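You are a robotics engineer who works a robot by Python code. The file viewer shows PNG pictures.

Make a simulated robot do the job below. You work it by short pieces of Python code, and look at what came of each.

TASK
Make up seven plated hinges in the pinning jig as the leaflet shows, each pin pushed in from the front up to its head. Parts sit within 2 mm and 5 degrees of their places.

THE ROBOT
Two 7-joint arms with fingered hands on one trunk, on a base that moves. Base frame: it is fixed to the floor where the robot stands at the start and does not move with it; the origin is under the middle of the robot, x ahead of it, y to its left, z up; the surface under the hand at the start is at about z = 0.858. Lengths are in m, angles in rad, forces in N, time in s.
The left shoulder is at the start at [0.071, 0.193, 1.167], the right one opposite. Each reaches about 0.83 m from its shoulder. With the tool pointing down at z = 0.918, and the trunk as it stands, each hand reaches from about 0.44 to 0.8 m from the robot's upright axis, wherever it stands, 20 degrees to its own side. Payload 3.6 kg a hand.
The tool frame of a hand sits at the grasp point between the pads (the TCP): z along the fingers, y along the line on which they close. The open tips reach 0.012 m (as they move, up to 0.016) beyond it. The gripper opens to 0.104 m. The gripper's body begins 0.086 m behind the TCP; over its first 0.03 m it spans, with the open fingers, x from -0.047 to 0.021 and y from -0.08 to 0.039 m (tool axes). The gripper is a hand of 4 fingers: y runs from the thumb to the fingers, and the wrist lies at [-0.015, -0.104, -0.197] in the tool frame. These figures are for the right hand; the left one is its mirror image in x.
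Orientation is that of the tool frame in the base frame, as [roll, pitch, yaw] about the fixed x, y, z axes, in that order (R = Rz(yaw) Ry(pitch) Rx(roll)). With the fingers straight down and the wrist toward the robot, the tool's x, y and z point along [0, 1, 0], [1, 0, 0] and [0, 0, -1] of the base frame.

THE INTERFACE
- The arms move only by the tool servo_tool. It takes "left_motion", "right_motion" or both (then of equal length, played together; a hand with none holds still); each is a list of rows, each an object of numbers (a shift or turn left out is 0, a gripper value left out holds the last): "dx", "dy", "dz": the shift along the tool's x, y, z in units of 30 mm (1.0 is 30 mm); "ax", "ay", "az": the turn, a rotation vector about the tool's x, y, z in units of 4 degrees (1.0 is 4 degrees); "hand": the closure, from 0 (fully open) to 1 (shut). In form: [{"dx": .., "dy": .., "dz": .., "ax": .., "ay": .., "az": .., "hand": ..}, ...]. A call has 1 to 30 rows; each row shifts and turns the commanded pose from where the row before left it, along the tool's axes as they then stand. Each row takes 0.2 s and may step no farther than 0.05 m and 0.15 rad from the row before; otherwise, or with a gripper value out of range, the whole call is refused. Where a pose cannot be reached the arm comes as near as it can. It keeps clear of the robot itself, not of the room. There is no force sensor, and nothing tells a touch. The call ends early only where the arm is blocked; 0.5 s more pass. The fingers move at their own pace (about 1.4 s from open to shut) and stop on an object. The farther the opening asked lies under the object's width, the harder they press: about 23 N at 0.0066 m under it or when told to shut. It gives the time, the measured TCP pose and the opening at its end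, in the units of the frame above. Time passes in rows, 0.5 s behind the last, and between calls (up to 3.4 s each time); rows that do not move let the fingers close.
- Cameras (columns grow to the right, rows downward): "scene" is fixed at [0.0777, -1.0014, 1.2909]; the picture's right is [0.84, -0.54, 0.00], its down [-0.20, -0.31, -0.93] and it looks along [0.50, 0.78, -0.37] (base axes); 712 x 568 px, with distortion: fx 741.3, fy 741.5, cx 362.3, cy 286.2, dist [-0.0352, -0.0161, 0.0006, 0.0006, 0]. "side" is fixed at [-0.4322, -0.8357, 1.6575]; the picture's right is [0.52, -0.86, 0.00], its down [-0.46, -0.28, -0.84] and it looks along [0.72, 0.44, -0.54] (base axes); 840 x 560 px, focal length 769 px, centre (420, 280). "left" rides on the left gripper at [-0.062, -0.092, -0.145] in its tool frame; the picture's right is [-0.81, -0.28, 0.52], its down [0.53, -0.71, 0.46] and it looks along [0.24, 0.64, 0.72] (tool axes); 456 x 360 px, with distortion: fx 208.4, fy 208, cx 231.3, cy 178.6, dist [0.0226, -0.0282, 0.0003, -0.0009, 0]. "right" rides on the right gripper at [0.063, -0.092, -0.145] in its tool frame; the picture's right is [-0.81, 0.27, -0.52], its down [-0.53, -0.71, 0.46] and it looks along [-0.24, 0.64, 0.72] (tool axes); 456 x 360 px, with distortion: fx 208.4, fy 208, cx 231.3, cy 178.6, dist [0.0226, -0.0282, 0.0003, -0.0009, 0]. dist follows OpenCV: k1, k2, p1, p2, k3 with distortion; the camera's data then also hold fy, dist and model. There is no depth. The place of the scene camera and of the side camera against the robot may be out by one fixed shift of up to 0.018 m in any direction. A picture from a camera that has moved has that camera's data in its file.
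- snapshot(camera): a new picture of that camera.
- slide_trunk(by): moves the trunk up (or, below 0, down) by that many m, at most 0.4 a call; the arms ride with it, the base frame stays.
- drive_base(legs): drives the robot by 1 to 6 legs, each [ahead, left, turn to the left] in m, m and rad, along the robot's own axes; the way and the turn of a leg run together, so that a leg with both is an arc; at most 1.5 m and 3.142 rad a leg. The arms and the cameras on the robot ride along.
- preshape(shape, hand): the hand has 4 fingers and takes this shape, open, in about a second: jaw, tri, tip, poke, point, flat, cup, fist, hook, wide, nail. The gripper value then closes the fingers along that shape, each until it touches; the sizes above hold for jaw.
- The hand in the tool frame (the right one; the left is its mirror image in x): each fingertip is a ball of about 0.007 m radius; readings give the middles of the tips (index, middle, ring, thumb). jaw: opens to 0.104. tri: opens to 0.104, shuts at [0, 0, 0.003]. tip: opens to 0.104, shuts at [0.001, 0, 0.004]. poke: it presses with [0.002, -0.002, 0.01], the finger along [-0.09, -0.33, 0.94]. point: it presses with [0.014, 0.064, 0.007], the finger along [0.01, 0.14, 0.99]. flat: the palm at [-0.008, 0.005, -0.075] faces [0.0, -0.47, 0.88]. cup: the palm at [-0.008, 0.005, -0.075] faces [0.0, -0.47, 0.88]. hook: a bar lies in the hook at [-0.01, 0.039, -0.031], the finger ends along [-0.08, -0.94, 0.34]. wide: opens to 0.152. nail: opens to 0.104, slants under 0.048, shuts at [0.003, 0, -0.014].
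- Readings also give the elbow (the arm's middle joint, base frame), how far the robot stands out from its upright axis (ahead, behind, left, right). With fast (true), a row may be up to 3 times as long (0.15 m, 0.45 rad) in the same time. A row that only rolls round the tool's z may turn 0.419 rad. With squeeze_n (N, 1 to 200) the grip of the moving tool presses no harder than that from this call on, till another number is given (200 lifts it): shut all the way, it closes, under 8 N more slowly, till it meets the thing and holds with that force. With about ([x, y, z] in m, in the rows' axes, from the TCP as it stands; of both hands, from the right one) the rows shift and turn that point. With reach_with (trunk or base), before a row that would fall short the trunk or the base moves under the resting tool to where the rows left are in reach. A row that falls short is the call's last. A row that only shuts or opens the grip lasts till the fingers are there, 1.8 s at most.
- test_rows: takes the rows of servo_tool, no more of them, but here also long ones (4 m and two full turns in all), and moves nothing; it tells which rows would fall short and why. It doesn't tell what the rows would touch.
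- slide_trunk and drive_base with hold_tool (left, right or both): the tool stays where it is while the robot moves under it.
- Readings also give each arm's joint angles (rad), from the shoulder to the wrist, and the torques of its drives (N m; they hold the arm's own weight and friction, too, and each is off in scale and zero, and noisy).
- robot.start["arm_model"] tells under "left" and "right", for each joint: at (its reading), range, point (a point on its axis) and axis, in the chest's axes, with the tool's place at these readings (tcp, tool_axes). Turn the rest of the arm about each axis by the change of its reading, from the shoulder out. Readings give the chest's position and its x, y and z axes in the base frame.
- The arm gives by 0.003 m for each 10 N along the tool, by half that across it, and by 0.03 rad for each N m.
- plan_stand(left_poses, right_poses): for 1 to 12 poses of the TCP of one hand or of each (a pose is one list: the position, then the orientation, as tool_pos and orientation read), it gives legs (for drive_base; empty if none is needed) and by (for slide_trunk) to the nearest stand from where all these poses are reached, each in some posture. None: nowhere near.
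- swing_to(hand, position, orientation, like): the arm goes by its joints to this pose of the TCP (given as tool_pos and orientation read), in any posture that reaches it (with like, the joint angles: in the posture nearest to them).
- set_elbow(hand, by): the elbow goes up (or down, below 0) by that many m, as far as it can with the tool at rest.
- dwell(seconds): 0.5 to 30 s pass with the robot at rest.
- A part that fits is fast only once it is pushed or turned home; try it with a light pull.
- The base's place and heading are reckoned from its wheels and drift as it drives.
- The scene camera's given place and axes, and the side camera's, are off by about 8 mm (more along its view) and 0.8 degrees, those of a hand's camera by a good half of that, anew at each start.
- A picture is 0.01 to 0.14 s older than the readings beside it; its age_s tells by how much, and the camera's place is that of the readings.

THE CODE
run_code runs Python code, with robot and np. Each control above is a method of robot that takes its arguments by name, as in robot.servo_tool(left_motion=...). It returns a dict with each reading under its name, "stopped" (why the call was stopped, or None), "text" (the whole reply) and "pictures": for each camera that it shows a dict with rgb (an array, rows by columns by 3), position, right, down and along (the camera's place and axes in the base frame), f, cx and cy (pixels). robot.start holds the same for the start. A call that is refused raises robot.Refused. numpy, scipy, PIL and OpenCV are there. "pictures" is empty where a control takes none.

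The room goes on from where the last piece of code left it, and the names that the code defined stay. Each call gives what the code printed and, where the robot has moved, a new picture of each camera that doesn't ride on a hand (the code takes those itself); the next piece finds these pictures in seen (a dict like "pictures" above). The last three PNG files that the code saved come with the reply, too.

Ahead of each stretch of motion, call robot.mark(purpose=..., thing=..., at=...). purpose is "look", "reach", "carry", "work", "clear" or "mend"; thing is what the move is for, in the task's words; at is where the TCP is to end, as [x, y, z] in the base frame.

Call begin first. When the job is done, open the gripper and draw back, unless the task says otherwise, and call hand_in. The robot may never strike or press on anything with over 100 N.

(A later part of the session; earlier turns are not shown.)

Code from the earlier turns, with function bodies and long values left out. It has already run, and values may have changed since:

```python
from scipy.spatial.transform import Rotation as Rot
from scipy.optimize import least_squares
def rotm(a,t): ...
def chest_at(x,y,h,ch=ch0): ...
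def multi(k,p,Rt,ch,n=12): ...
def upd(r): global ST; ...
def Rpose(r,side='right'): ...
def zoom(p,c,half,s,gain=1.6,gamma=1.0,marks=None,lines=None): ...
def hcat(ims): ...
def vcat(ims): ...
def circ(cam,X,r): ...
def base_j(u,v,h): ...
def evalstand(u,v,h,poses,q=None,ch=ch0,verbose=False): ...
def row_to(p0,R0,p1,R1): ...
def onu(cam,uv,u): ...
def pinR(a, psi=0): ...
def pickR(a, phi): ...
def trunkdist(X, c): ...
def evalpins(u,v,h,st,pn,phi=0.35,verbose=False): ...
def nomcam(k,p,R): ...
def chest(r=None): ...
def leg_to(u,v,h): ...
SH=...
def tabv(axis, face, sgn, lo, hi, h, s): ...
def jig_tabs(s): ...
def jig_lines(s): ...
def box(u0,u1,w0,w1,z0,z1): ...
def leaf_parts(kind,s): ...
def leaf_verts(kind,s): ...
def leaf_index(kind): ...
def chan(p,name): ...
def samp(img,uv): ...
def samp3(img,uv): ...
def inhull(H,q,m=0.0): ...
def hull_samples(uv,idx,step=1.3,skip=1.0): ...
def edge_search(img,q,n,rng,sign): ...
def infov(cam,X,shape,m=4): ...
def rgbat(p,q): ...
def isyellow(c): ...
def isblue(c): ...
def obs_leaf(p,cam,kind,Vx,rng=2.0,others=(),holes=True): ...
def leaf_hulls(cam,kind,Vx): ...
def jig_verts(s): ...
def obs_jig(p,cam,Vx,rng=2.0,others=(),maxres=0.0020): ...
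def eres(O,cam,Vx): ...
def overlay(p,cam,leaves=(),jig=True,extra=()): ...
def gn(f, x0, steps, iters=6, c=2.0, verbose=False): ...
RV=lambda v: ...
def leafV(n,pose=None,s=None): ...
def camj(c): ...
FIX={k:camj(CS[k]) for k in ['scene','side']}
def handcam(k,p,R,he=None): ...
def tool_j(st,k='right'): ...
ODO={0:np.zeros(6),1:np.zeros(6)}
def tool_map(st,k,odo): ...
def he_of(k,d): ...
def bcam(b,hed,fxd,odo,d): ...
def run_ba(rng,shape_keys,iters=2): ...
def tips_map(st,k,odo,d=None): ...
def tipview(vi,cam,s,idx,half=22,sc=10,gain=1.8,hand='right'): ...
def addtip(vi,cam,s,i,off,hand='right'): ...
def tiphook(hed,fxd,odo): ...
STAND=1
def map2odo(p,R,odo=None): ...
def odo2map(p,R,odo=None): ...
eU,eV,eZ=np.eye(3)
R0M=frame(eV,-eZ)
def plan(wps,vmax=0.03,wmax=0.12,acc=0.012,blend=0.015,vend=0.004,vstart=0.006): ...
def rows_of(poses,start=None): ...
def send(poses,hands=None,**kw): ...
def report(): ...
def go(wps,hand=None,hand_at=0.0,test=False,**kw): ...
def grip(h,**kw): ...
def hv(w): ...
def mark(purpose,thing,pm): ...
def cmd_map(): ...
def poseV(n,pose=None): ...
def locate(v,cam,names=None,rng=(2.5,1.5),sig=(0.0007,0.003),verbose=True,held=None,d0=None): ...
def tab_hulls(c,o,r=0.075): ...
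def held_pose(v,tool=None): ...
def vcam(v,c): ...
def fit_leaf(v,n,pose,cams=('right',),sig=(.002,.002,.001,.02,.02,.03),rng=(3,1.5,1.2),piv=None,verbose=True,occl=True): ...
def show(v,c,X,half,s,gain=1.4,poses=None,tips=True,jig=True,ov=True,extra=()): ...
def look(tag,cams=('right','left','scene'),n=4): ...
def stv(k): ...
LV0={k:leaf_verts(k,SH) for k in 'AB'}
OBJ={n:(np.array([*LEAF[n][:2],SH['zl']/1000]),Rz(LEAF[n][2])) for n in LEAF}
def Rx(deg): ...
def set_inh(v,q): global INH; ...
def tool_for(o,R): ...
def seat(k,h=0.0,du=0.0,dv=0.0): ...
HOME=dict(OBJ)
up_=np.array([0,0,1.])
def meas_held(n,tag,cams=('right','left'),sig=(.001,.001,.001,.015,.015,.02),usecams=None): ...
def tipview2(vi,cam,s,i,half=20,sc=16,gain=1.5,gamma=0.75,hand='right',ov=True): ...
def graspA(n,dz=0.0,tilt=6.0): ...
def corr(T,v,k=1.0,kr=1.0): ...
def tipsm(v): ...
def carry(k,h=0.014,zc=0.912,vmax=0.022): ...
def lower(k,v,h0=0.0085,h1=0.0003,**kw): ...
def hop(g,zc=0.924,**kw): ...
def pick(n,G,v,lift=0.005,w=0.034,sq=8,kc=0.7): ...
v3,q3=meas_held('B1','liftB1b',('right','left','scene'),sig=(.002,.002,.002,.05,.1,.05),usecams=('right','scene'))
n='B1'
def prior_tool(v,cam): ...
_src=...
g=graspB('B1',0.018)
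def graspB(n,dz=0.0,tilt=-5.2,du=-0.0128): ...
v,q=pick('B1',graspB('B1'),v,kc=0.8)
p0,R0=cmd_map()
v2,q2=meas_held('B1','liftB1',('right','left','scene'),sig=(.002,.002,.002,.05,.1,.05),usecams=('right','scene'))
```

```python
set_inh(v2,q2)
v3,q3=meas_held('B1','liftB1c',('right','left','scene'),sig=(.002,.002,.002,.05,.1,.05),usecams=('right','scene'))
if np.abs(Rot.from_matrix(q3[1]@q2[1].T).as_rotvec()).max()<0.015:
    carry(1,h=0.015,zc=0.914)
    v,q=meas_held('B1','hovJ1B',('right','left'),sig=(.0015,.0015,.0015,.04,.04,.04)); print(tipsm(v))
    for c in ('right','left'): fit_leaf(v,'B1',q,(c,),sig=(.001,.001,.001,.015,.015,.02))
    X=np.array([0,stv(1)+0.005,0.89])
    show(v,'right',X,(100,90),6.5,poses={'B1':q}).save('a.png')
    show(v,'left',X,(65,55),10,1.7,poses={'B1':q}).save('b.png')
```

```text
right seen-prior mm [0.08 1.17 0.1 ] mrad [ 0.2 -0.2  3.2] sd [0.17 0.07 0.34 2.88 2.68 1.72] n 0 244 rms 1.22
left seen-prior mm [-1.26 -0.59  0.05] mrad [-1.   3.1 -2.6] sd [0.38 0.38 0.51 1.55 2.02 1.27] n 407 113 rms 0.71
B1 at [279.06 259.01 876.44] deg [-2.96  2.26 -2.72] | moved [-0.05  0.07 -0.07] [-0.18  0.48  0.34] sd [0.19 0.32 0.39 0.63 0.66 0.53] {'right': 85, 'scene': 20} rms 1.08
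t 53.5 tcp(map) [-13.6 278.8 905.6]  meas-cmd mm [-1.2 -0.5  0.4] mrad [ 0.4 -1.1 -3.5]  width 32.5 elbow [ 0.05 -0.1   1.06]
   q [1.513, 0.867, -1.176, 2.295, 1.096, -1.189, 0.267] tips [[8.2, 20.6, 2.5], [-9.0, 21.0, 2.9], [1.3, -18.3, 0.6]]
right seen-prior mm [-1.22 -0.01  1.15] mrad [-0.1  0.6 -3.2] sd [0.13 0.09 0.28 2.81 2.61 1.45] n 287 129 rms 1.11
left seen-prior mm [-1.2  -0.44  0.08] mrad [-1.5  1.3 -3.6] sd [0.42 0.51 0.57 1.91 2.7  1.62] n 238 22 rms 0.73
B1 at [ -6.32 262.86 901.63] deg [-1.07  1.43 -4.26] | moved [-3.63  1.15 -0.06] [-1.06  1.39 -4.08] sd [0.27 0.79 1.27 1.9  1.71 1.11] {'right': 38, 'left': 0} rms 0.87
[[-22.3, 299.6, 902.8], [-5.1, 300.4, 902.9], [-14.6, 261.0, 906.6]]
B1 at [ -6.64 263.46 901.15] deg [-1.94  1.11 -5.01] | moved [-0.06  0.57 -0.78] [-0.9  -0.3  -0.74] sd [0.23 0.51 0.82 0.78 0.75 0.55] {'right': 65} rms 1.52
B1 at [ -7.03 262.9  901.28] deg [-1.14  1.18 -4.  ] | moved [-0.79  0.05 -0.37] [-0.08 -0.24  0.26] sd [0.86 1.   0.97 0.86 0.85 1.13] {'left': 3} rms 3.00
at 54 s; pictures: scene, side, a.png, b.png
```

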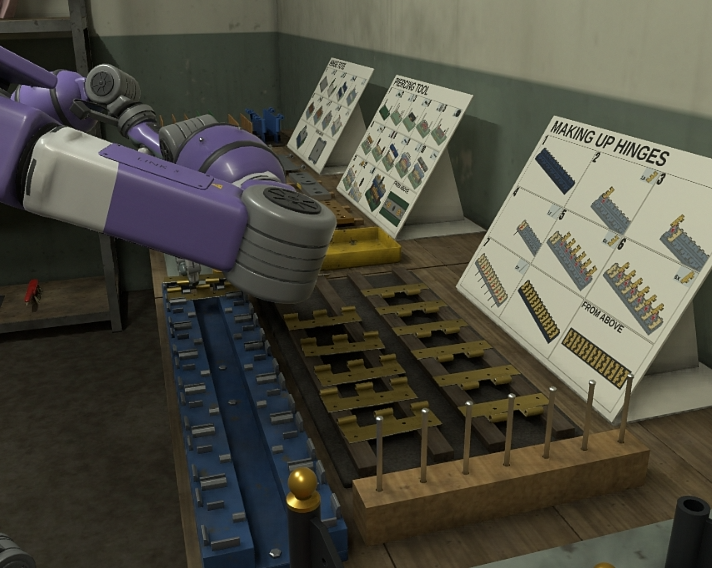

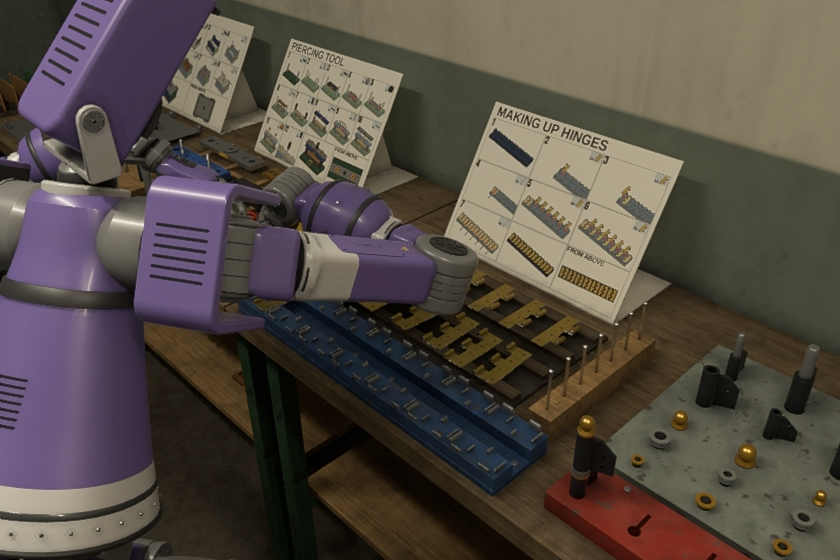

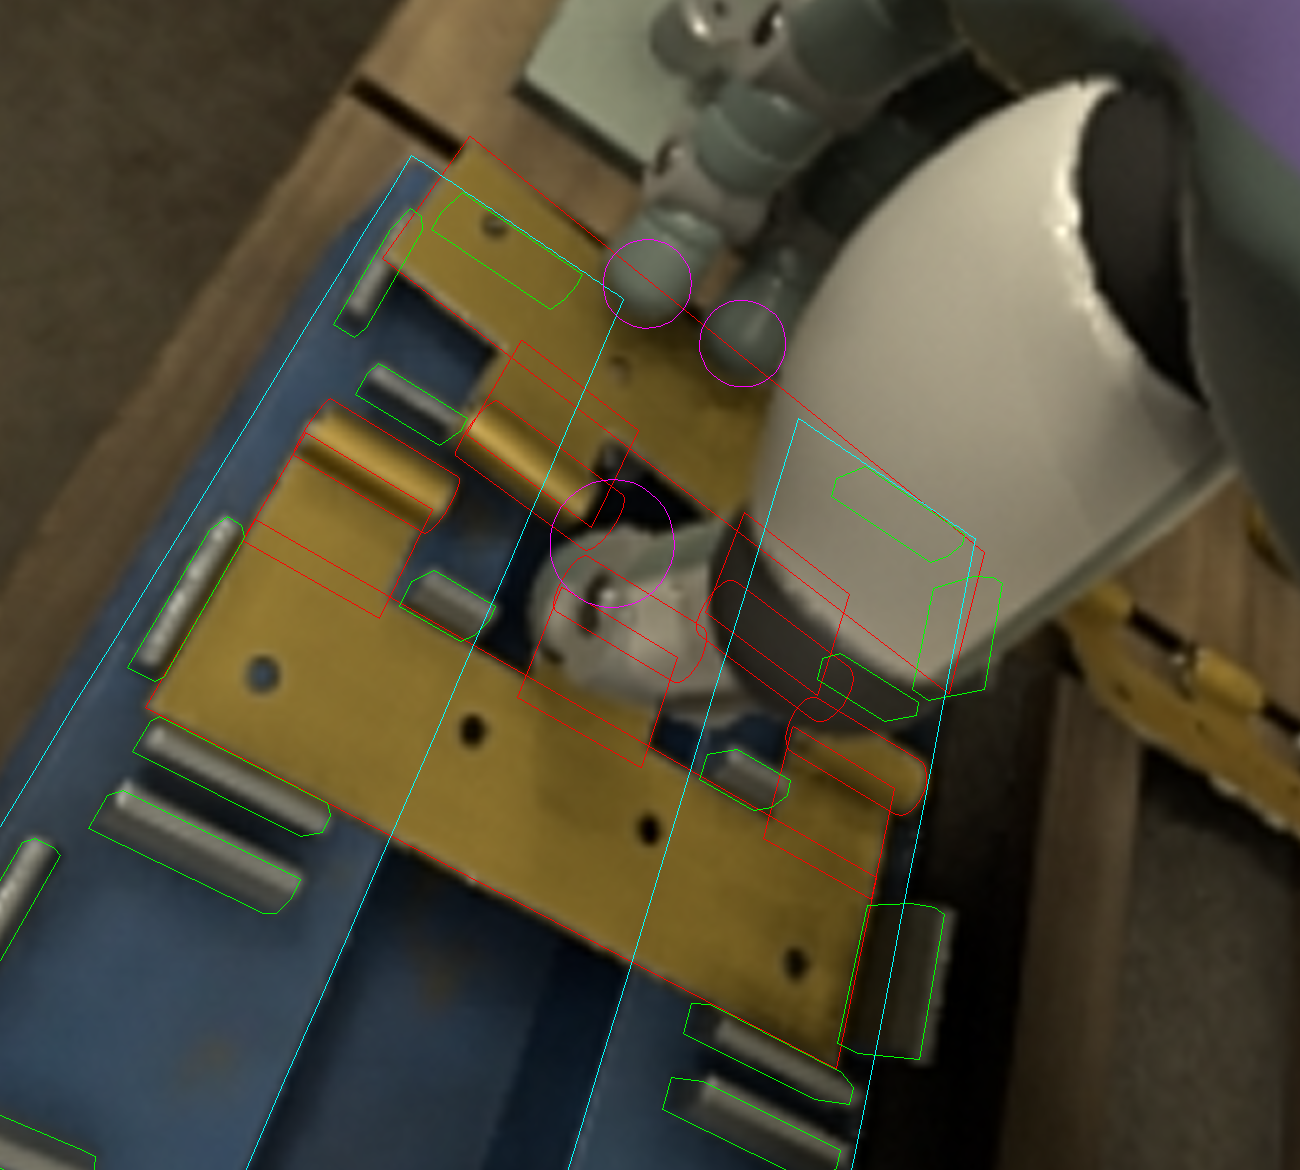

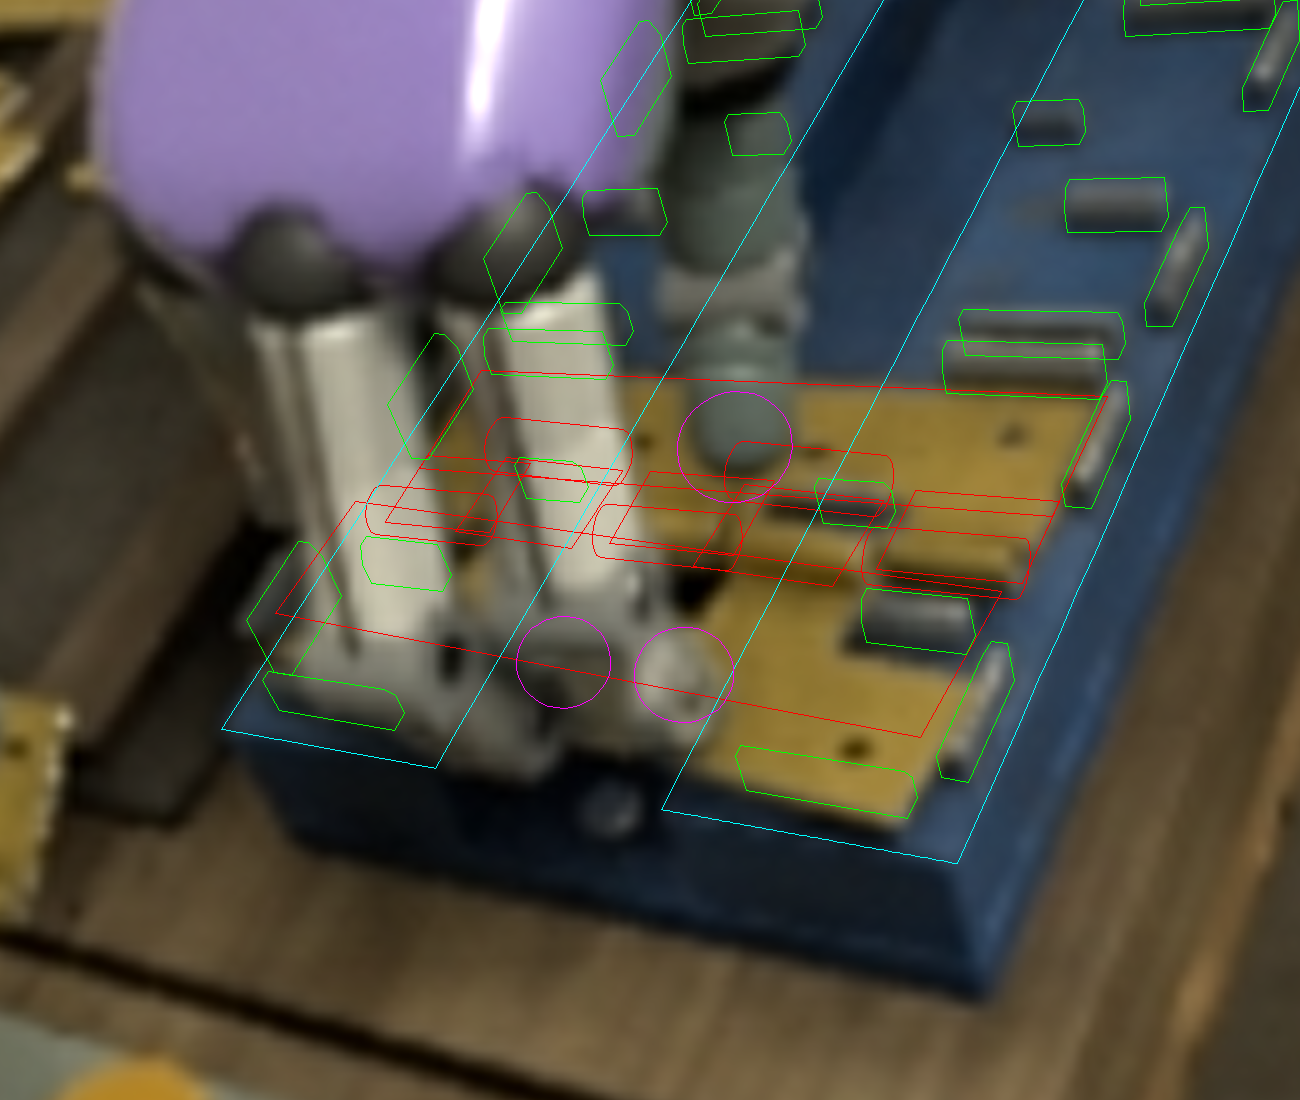

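```python
v=look('afterdrop',('right','left','scene')); locate(v,'right'); locate(v,'left')
X=np.array([0,stv(1)+0.012,0.888])
show(v,'right',X,(100,90),6.5,ov=False).save('a.png')
show(v,'left',X,(65,55),10,1.7,ov=False).save('b.png')
show(v,'scene',X,(50,25),13,2.0,ov=False).save('c.png')
```

```text
right seen-prior mm [-1.19 -0.01  1.14] mrad [ 0.2  0.7 -2.9] sd [0.12 0.09 0.28 2.81 2.6  1.44] n 293 131 rms 1.14
left seen-prior mm [-1.22 -0.42  0.06] mrad [-1.5  1.4 -3.5] sd [0.42 0.51 0.57 1.91 2.71 1.62] n 233 24 rms 0.78
at 54 s; pictures: a.png, b.png, c.png
```

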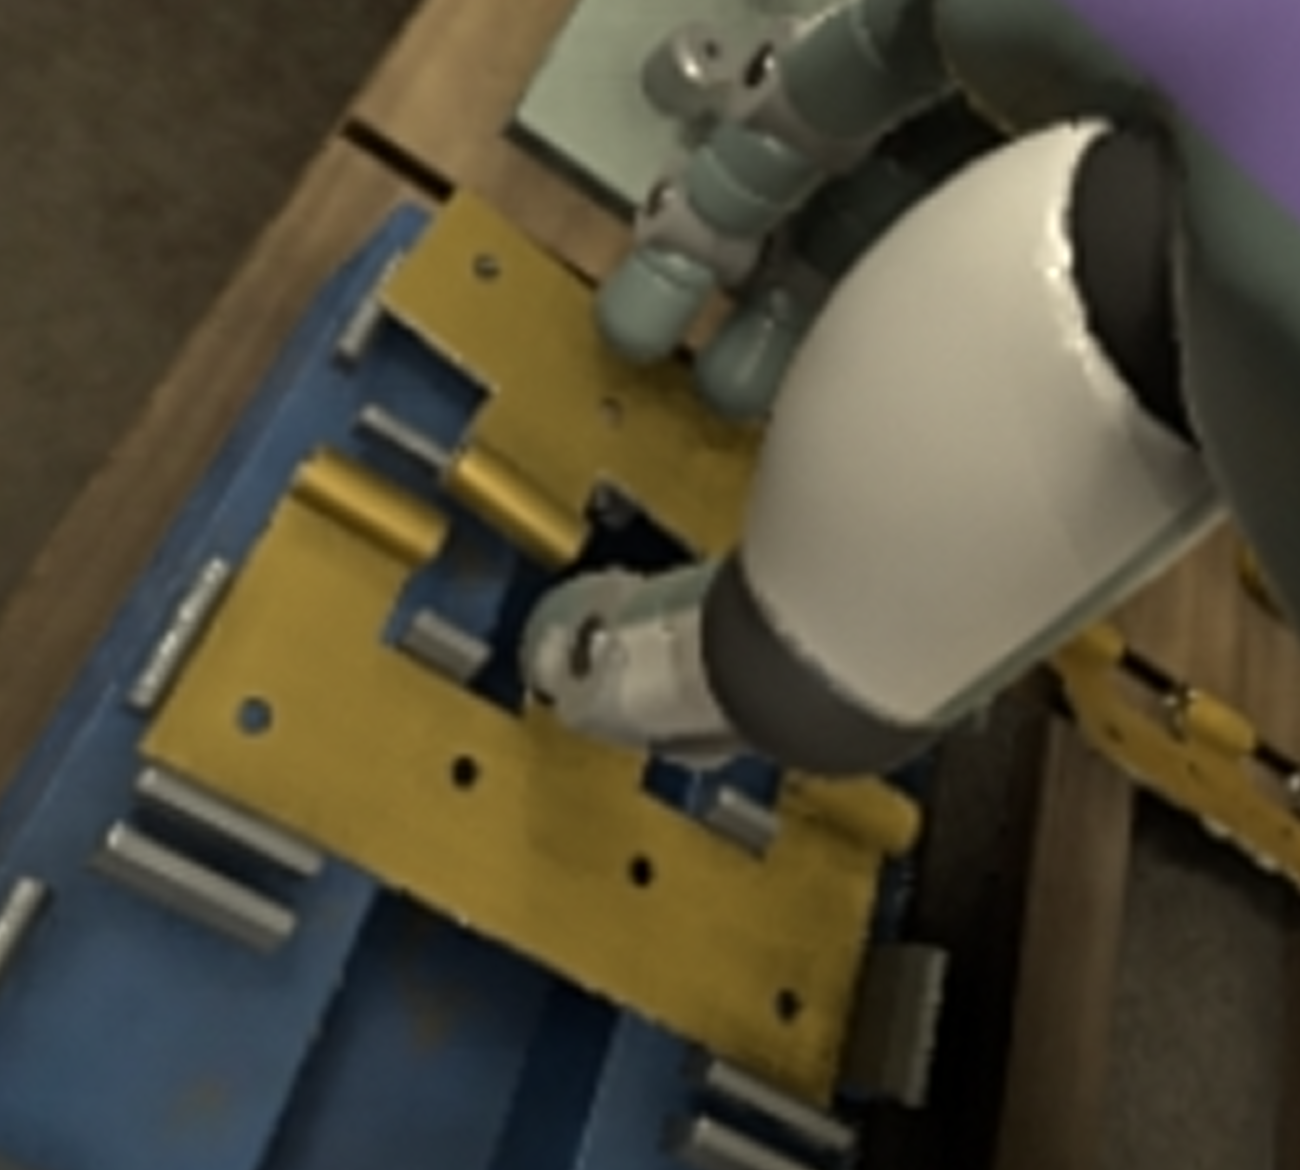

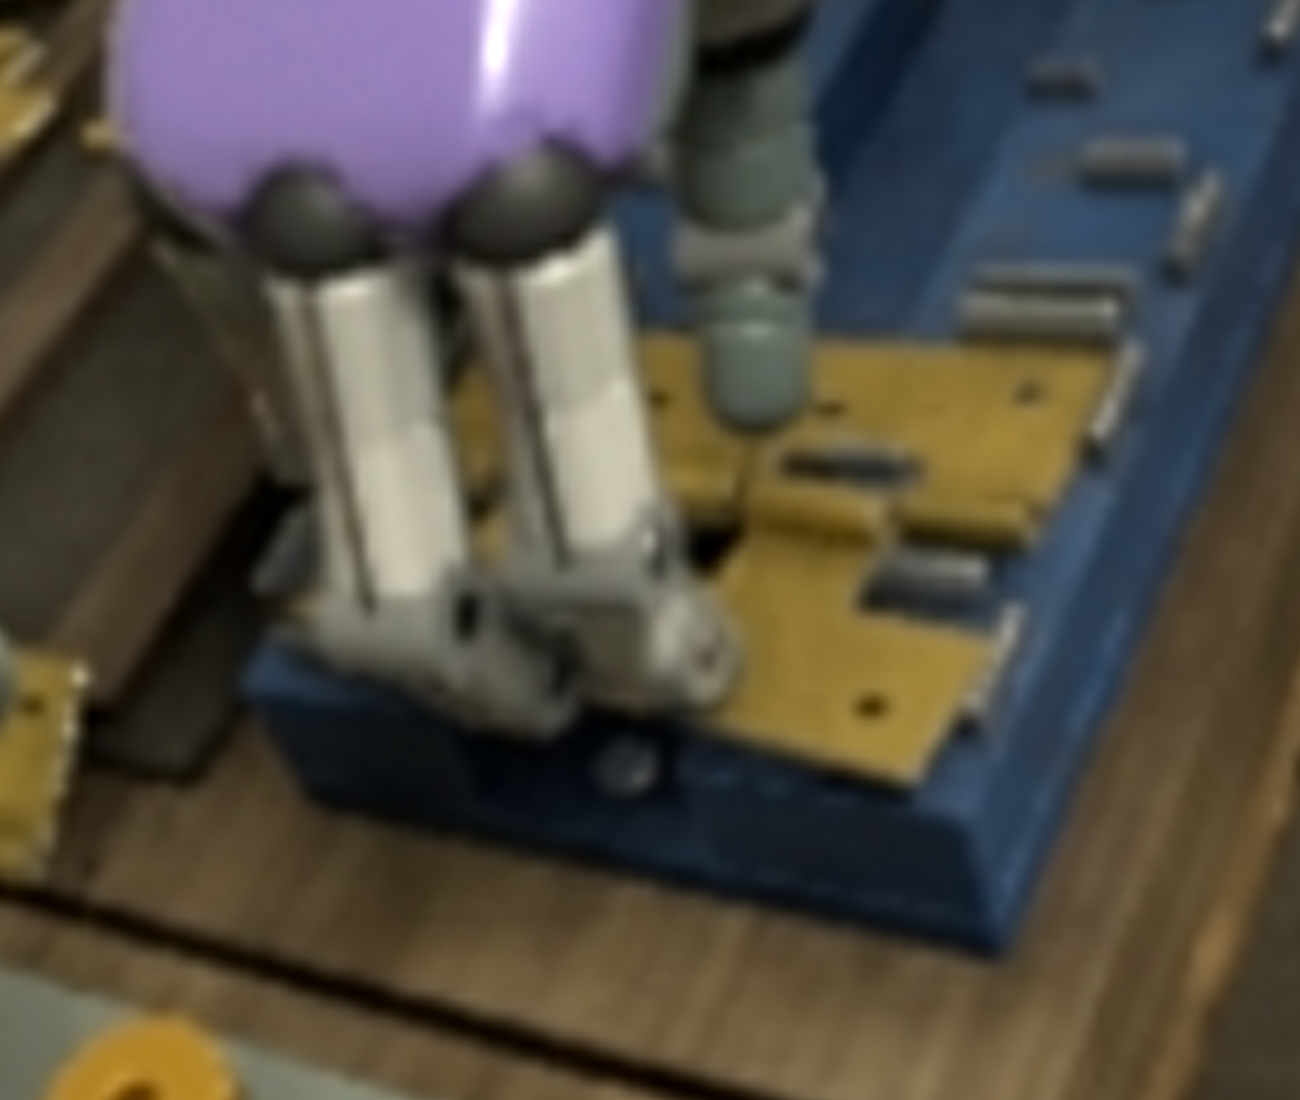

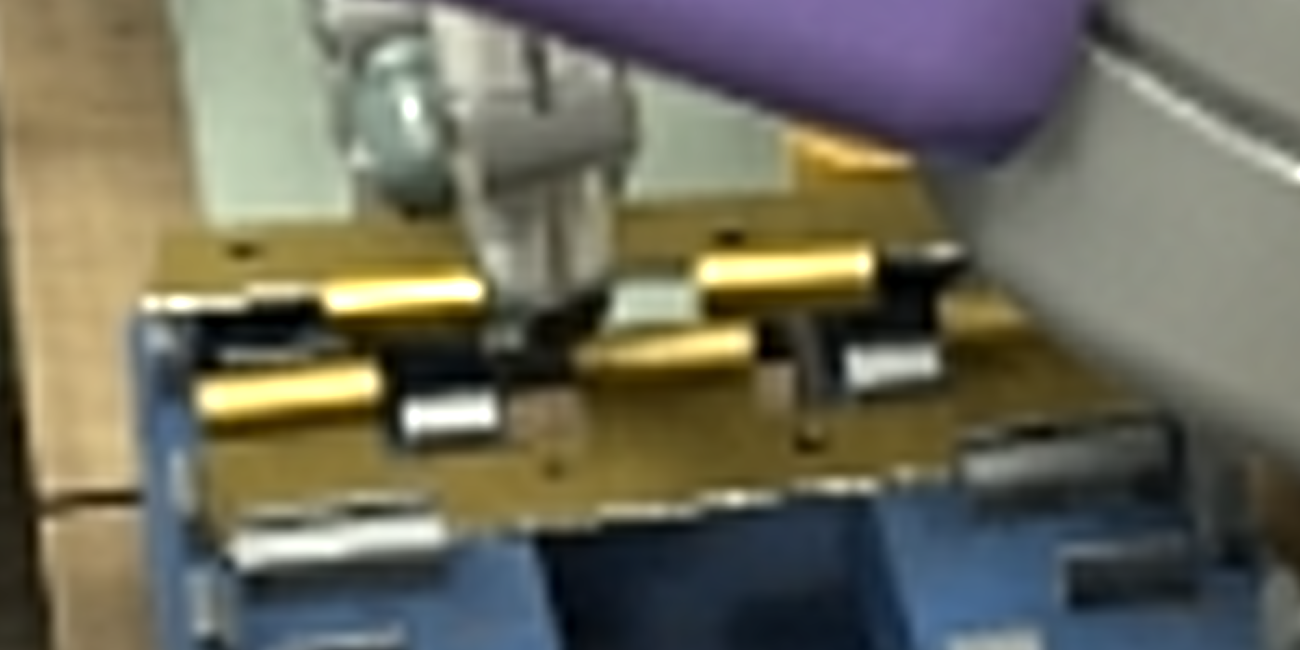

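```python
print(robot.test_rows(right_motion=[{'dz':0.0}])['text'])
cr,cl=vcam(v,'right'),vcam(v,'left'); cs=FIX['scene']
def unz(c,X,half,s): 
    c0=c.proj(X); hx,hy=half
    return lambda x,y:np.array([c0[0]-hx+x/s,c0[1]-hy+y/s])
ur,ul,us=unz(cr,X,(100,90),6.5),unz(cl,X,(65,55),10),unz(cs,X,(50,25),13)
H=LV0['B'][-4:]; Lh=SH['L']/1000
pp=[(cr,H[0],ur(487,266)),(cr,H[1],ur(611,408)),(cl,H[0],ul(871,706)),(cs,H[0],us(241,250)),(cs,H[2],us(731,237)),
    (cr,[-Lh,0.0128,0],ur(380,300)),(cl,[-Lh,0.0371,0],ul(918,783)),(cr,[-Lh,0.0371,0],ur(460,190)),(cs,[-Lh,0.0371,0],us(163,233))]
def f(x): return np.concatenate([c.proj(RV(x[3:])@np.array(p)+x[:3])-m for c,p,m in pp])
s_=least_squares(f,np.array([-0.004,0.268,0.893,0,0,-0.05])); print(np.round(s_.x[:3]*1000,1),np.degrees(s_.x[3:]),np.round(s_.fun,1))
q=fit_leaf(v,'B1',(s_.x[:3],RV(s_.x[3:])),('right','left','scene'),sig=(.001,.001,.001,.02,.02,.02),rng=(1.5,1.2),occl=False)
for nm,pt in dict(fo=[-Lh,.0371,0],fi=[-Lh,.0128,0],bo=[Lh,.0371,0],bi=[Lh,.0128,0],kf=[-.0203,0,.0028],kb=[.0203,0,.0028]).items(): print(nm,np.round((q[1]@np.array(pt)+q[0]-[0,stv(1),SH['zr']/1000])*1000,1))
show(v,'right',X,(100,90),6.5,poses={'B1':q}).save('a.png')
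show(v,'left',X,(65,55),10,1.7,poses={'B1':q}).save('b.png')
```

```text
every row is in reach
right fingertips at the last pose, as now bent (base frame): [[0.403, 0.033, 0.9], [0.419, 0.028, 0.902], [0.426, -0.002, 0.962], [0.399, -0.017, 0.903]]
[ -4.5 269.  893.1] [-3.08523685  1.23589973 -4.28633165] [-0.1  0.5  0.4  0.4 -0.   0.2  0.1  0.2 -0.  -0.   0.  -0.2 -0.1 -0.1 -0.1 -0.6 -0.6  0.2]
B1 at [ -5.43 268.34 892.56] deg [-1.55  0.67 -5.36] | moved [-0.52 -0.71 -0.04] [ 1.5  -0.65 -1.07] sd [0.15 0.27 0.36 0.66 0.57 0.42] {'right': 76, 'left': 48, 'scene': 22} rms 1.18
fo [-52.9  48.3   8.2]
fi [-55.1  24.2   8.9]
bo [48.9 38.8  7.2]
bi [46.7 14.6  7.8]
kf [-25.6   8.6  11.7]
kb [14.8  4.8 11.3]
at 54 s; pictures: scene, side, a.png, b.png
```

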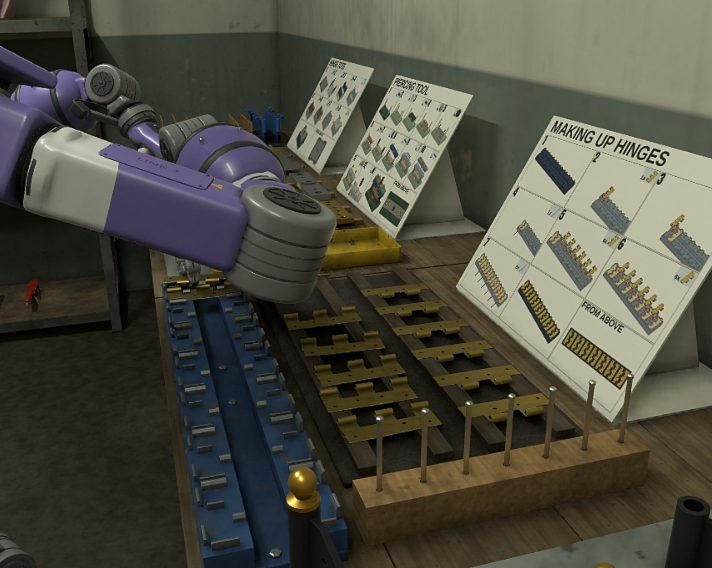

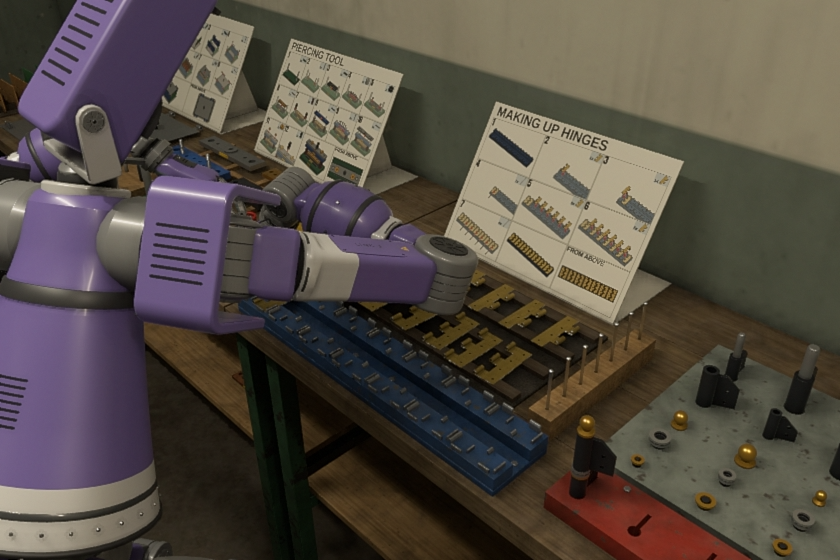

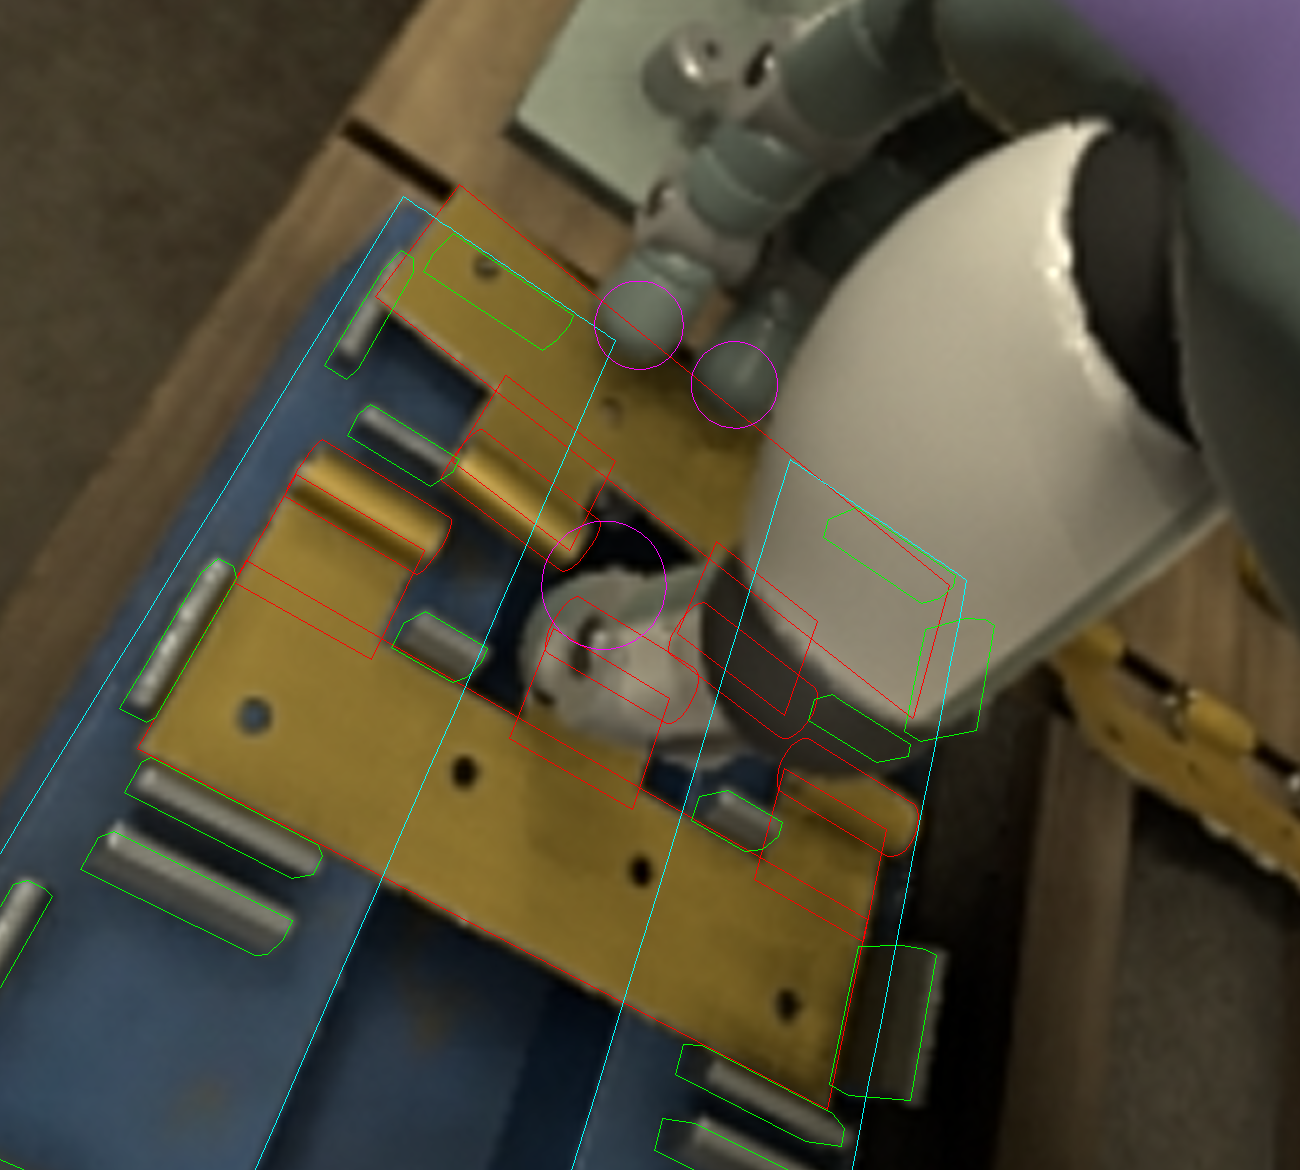

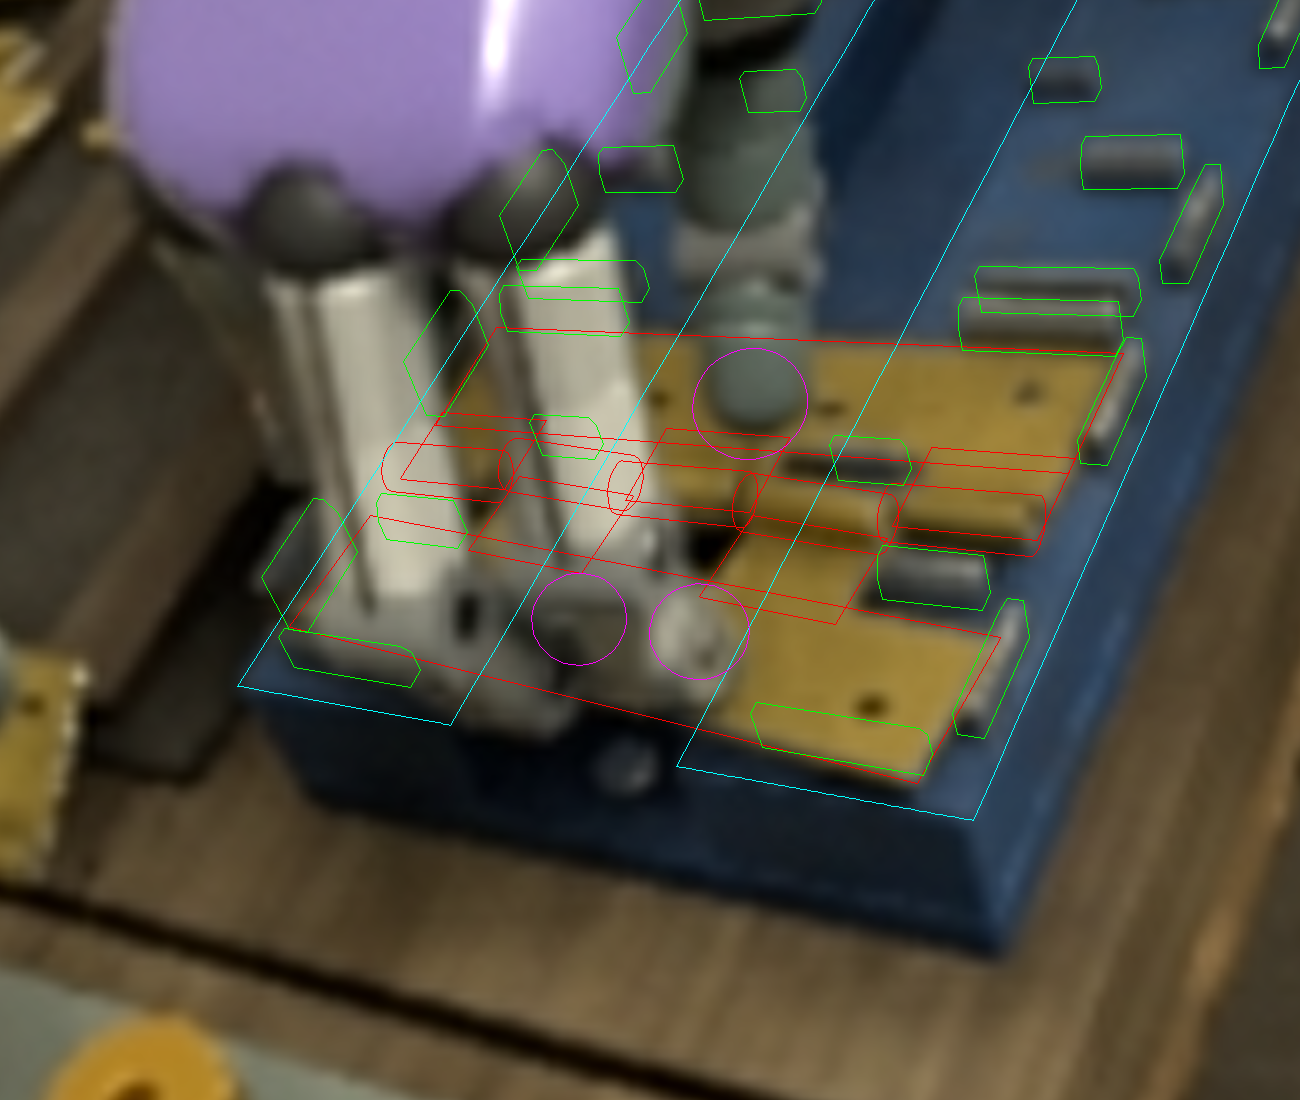

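```python
OBJ['B1']=(np.array([-0.0052,0.2685,0.8927]),RV(np.radians([-1.6,0.7,-5.1])))
def graspB(n,dz=0.0,tilt=-5.0,du=-0.0138):
    o,R=OBJ[n]; return o+R@np.array([du,0.0166,0.0043+dz]),R@Rx(tilt)@rotm(eV,np.radians(0.8))@R0M
def rel(v,q,label=''):
    T=(np.array(tipsm(v))/1000-q[0])@q[1]*1000; print('  tips in leaf frame',label,np.round(T,1).tolist())
mark('mend','two-knuckle hinge leaf',graspB('B1')[0])
g=corr(graspB('B1'),v,0.5,0); p0,R0=cmd_map()
poses,seg=plan([map2odo(np.r_[g[0][:2],p0[2]],g[1]),map2odo(*g)],vmax=0.004,blend=0.002,vstart=0.002,vend=0.002)
send(poses,{0:hv(0.047)}); report()
v=look('atB1m',('right','left','scene')); locate(v,'right',names=[m for m in OBJ if m!='B1']); locate(v,'left',verbose=False)
q=fit_leaf(v,'B1',OBJ['B1'],('right','left','scene'),sig=(.001,.001,.0004,.01,.01,.02),rng=(1.5,1.2),occl=False); rel(v,q)
p,R=v['right_tool']; G=graspB('B1'); print('tool error',np.round((p-G[0])*1000,2))
show(v,'right',X,(100,90),6.5,poses={'B1':q}).save('a.png')
show(v,'left',X,(65,55),10,1.7,poses={'B1':q}).save('b.png')
```

```text
t 55.3 tcp(map) [-17.6 286.1 897.3]  meas-cmd mm [-0.8 -0.3  1.2] mrad [-1.9  0.7  2.4]  width 47.9 elbow [ 0.06 -0.08  1.06]
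   q [1.545, 0.794, -1.215, 2.246, 1.087, -1.271, 0.415] tips [[9.2, 31.2, 4.0], [-8.5, 30.0, 3.1], [0.1, -31.9, 3.1]]
right seen-prior mm [-1.16  0.84  1.07] mrad [-0.5  1.4  1.6] sd [0.12 0.08 0.32 2.8  2.28 1.24] n 260 135 rms 1.15
B1 at [ -6.42 268.46 892.75] deg [-0.89  0.56 -7.23] | moved [-0.48 -0.11  0.3 ] [ 0.69 -0.2  -2.13] sd [0.13 0.18 0.18 0.4  0.32 0.32] {'right': 102, 'left': 65, 'scene': 39} rms 1.13
  tips in leaf frame  [[-24.3, 47.4, -2.4], [-6.6, 46.9, -1.7], [-12.8, -15.0, 4.7]]
tool error [-0.56  0.85  0.5 ]
at 55 s; pictures: scene, side, a.png, b.png
```

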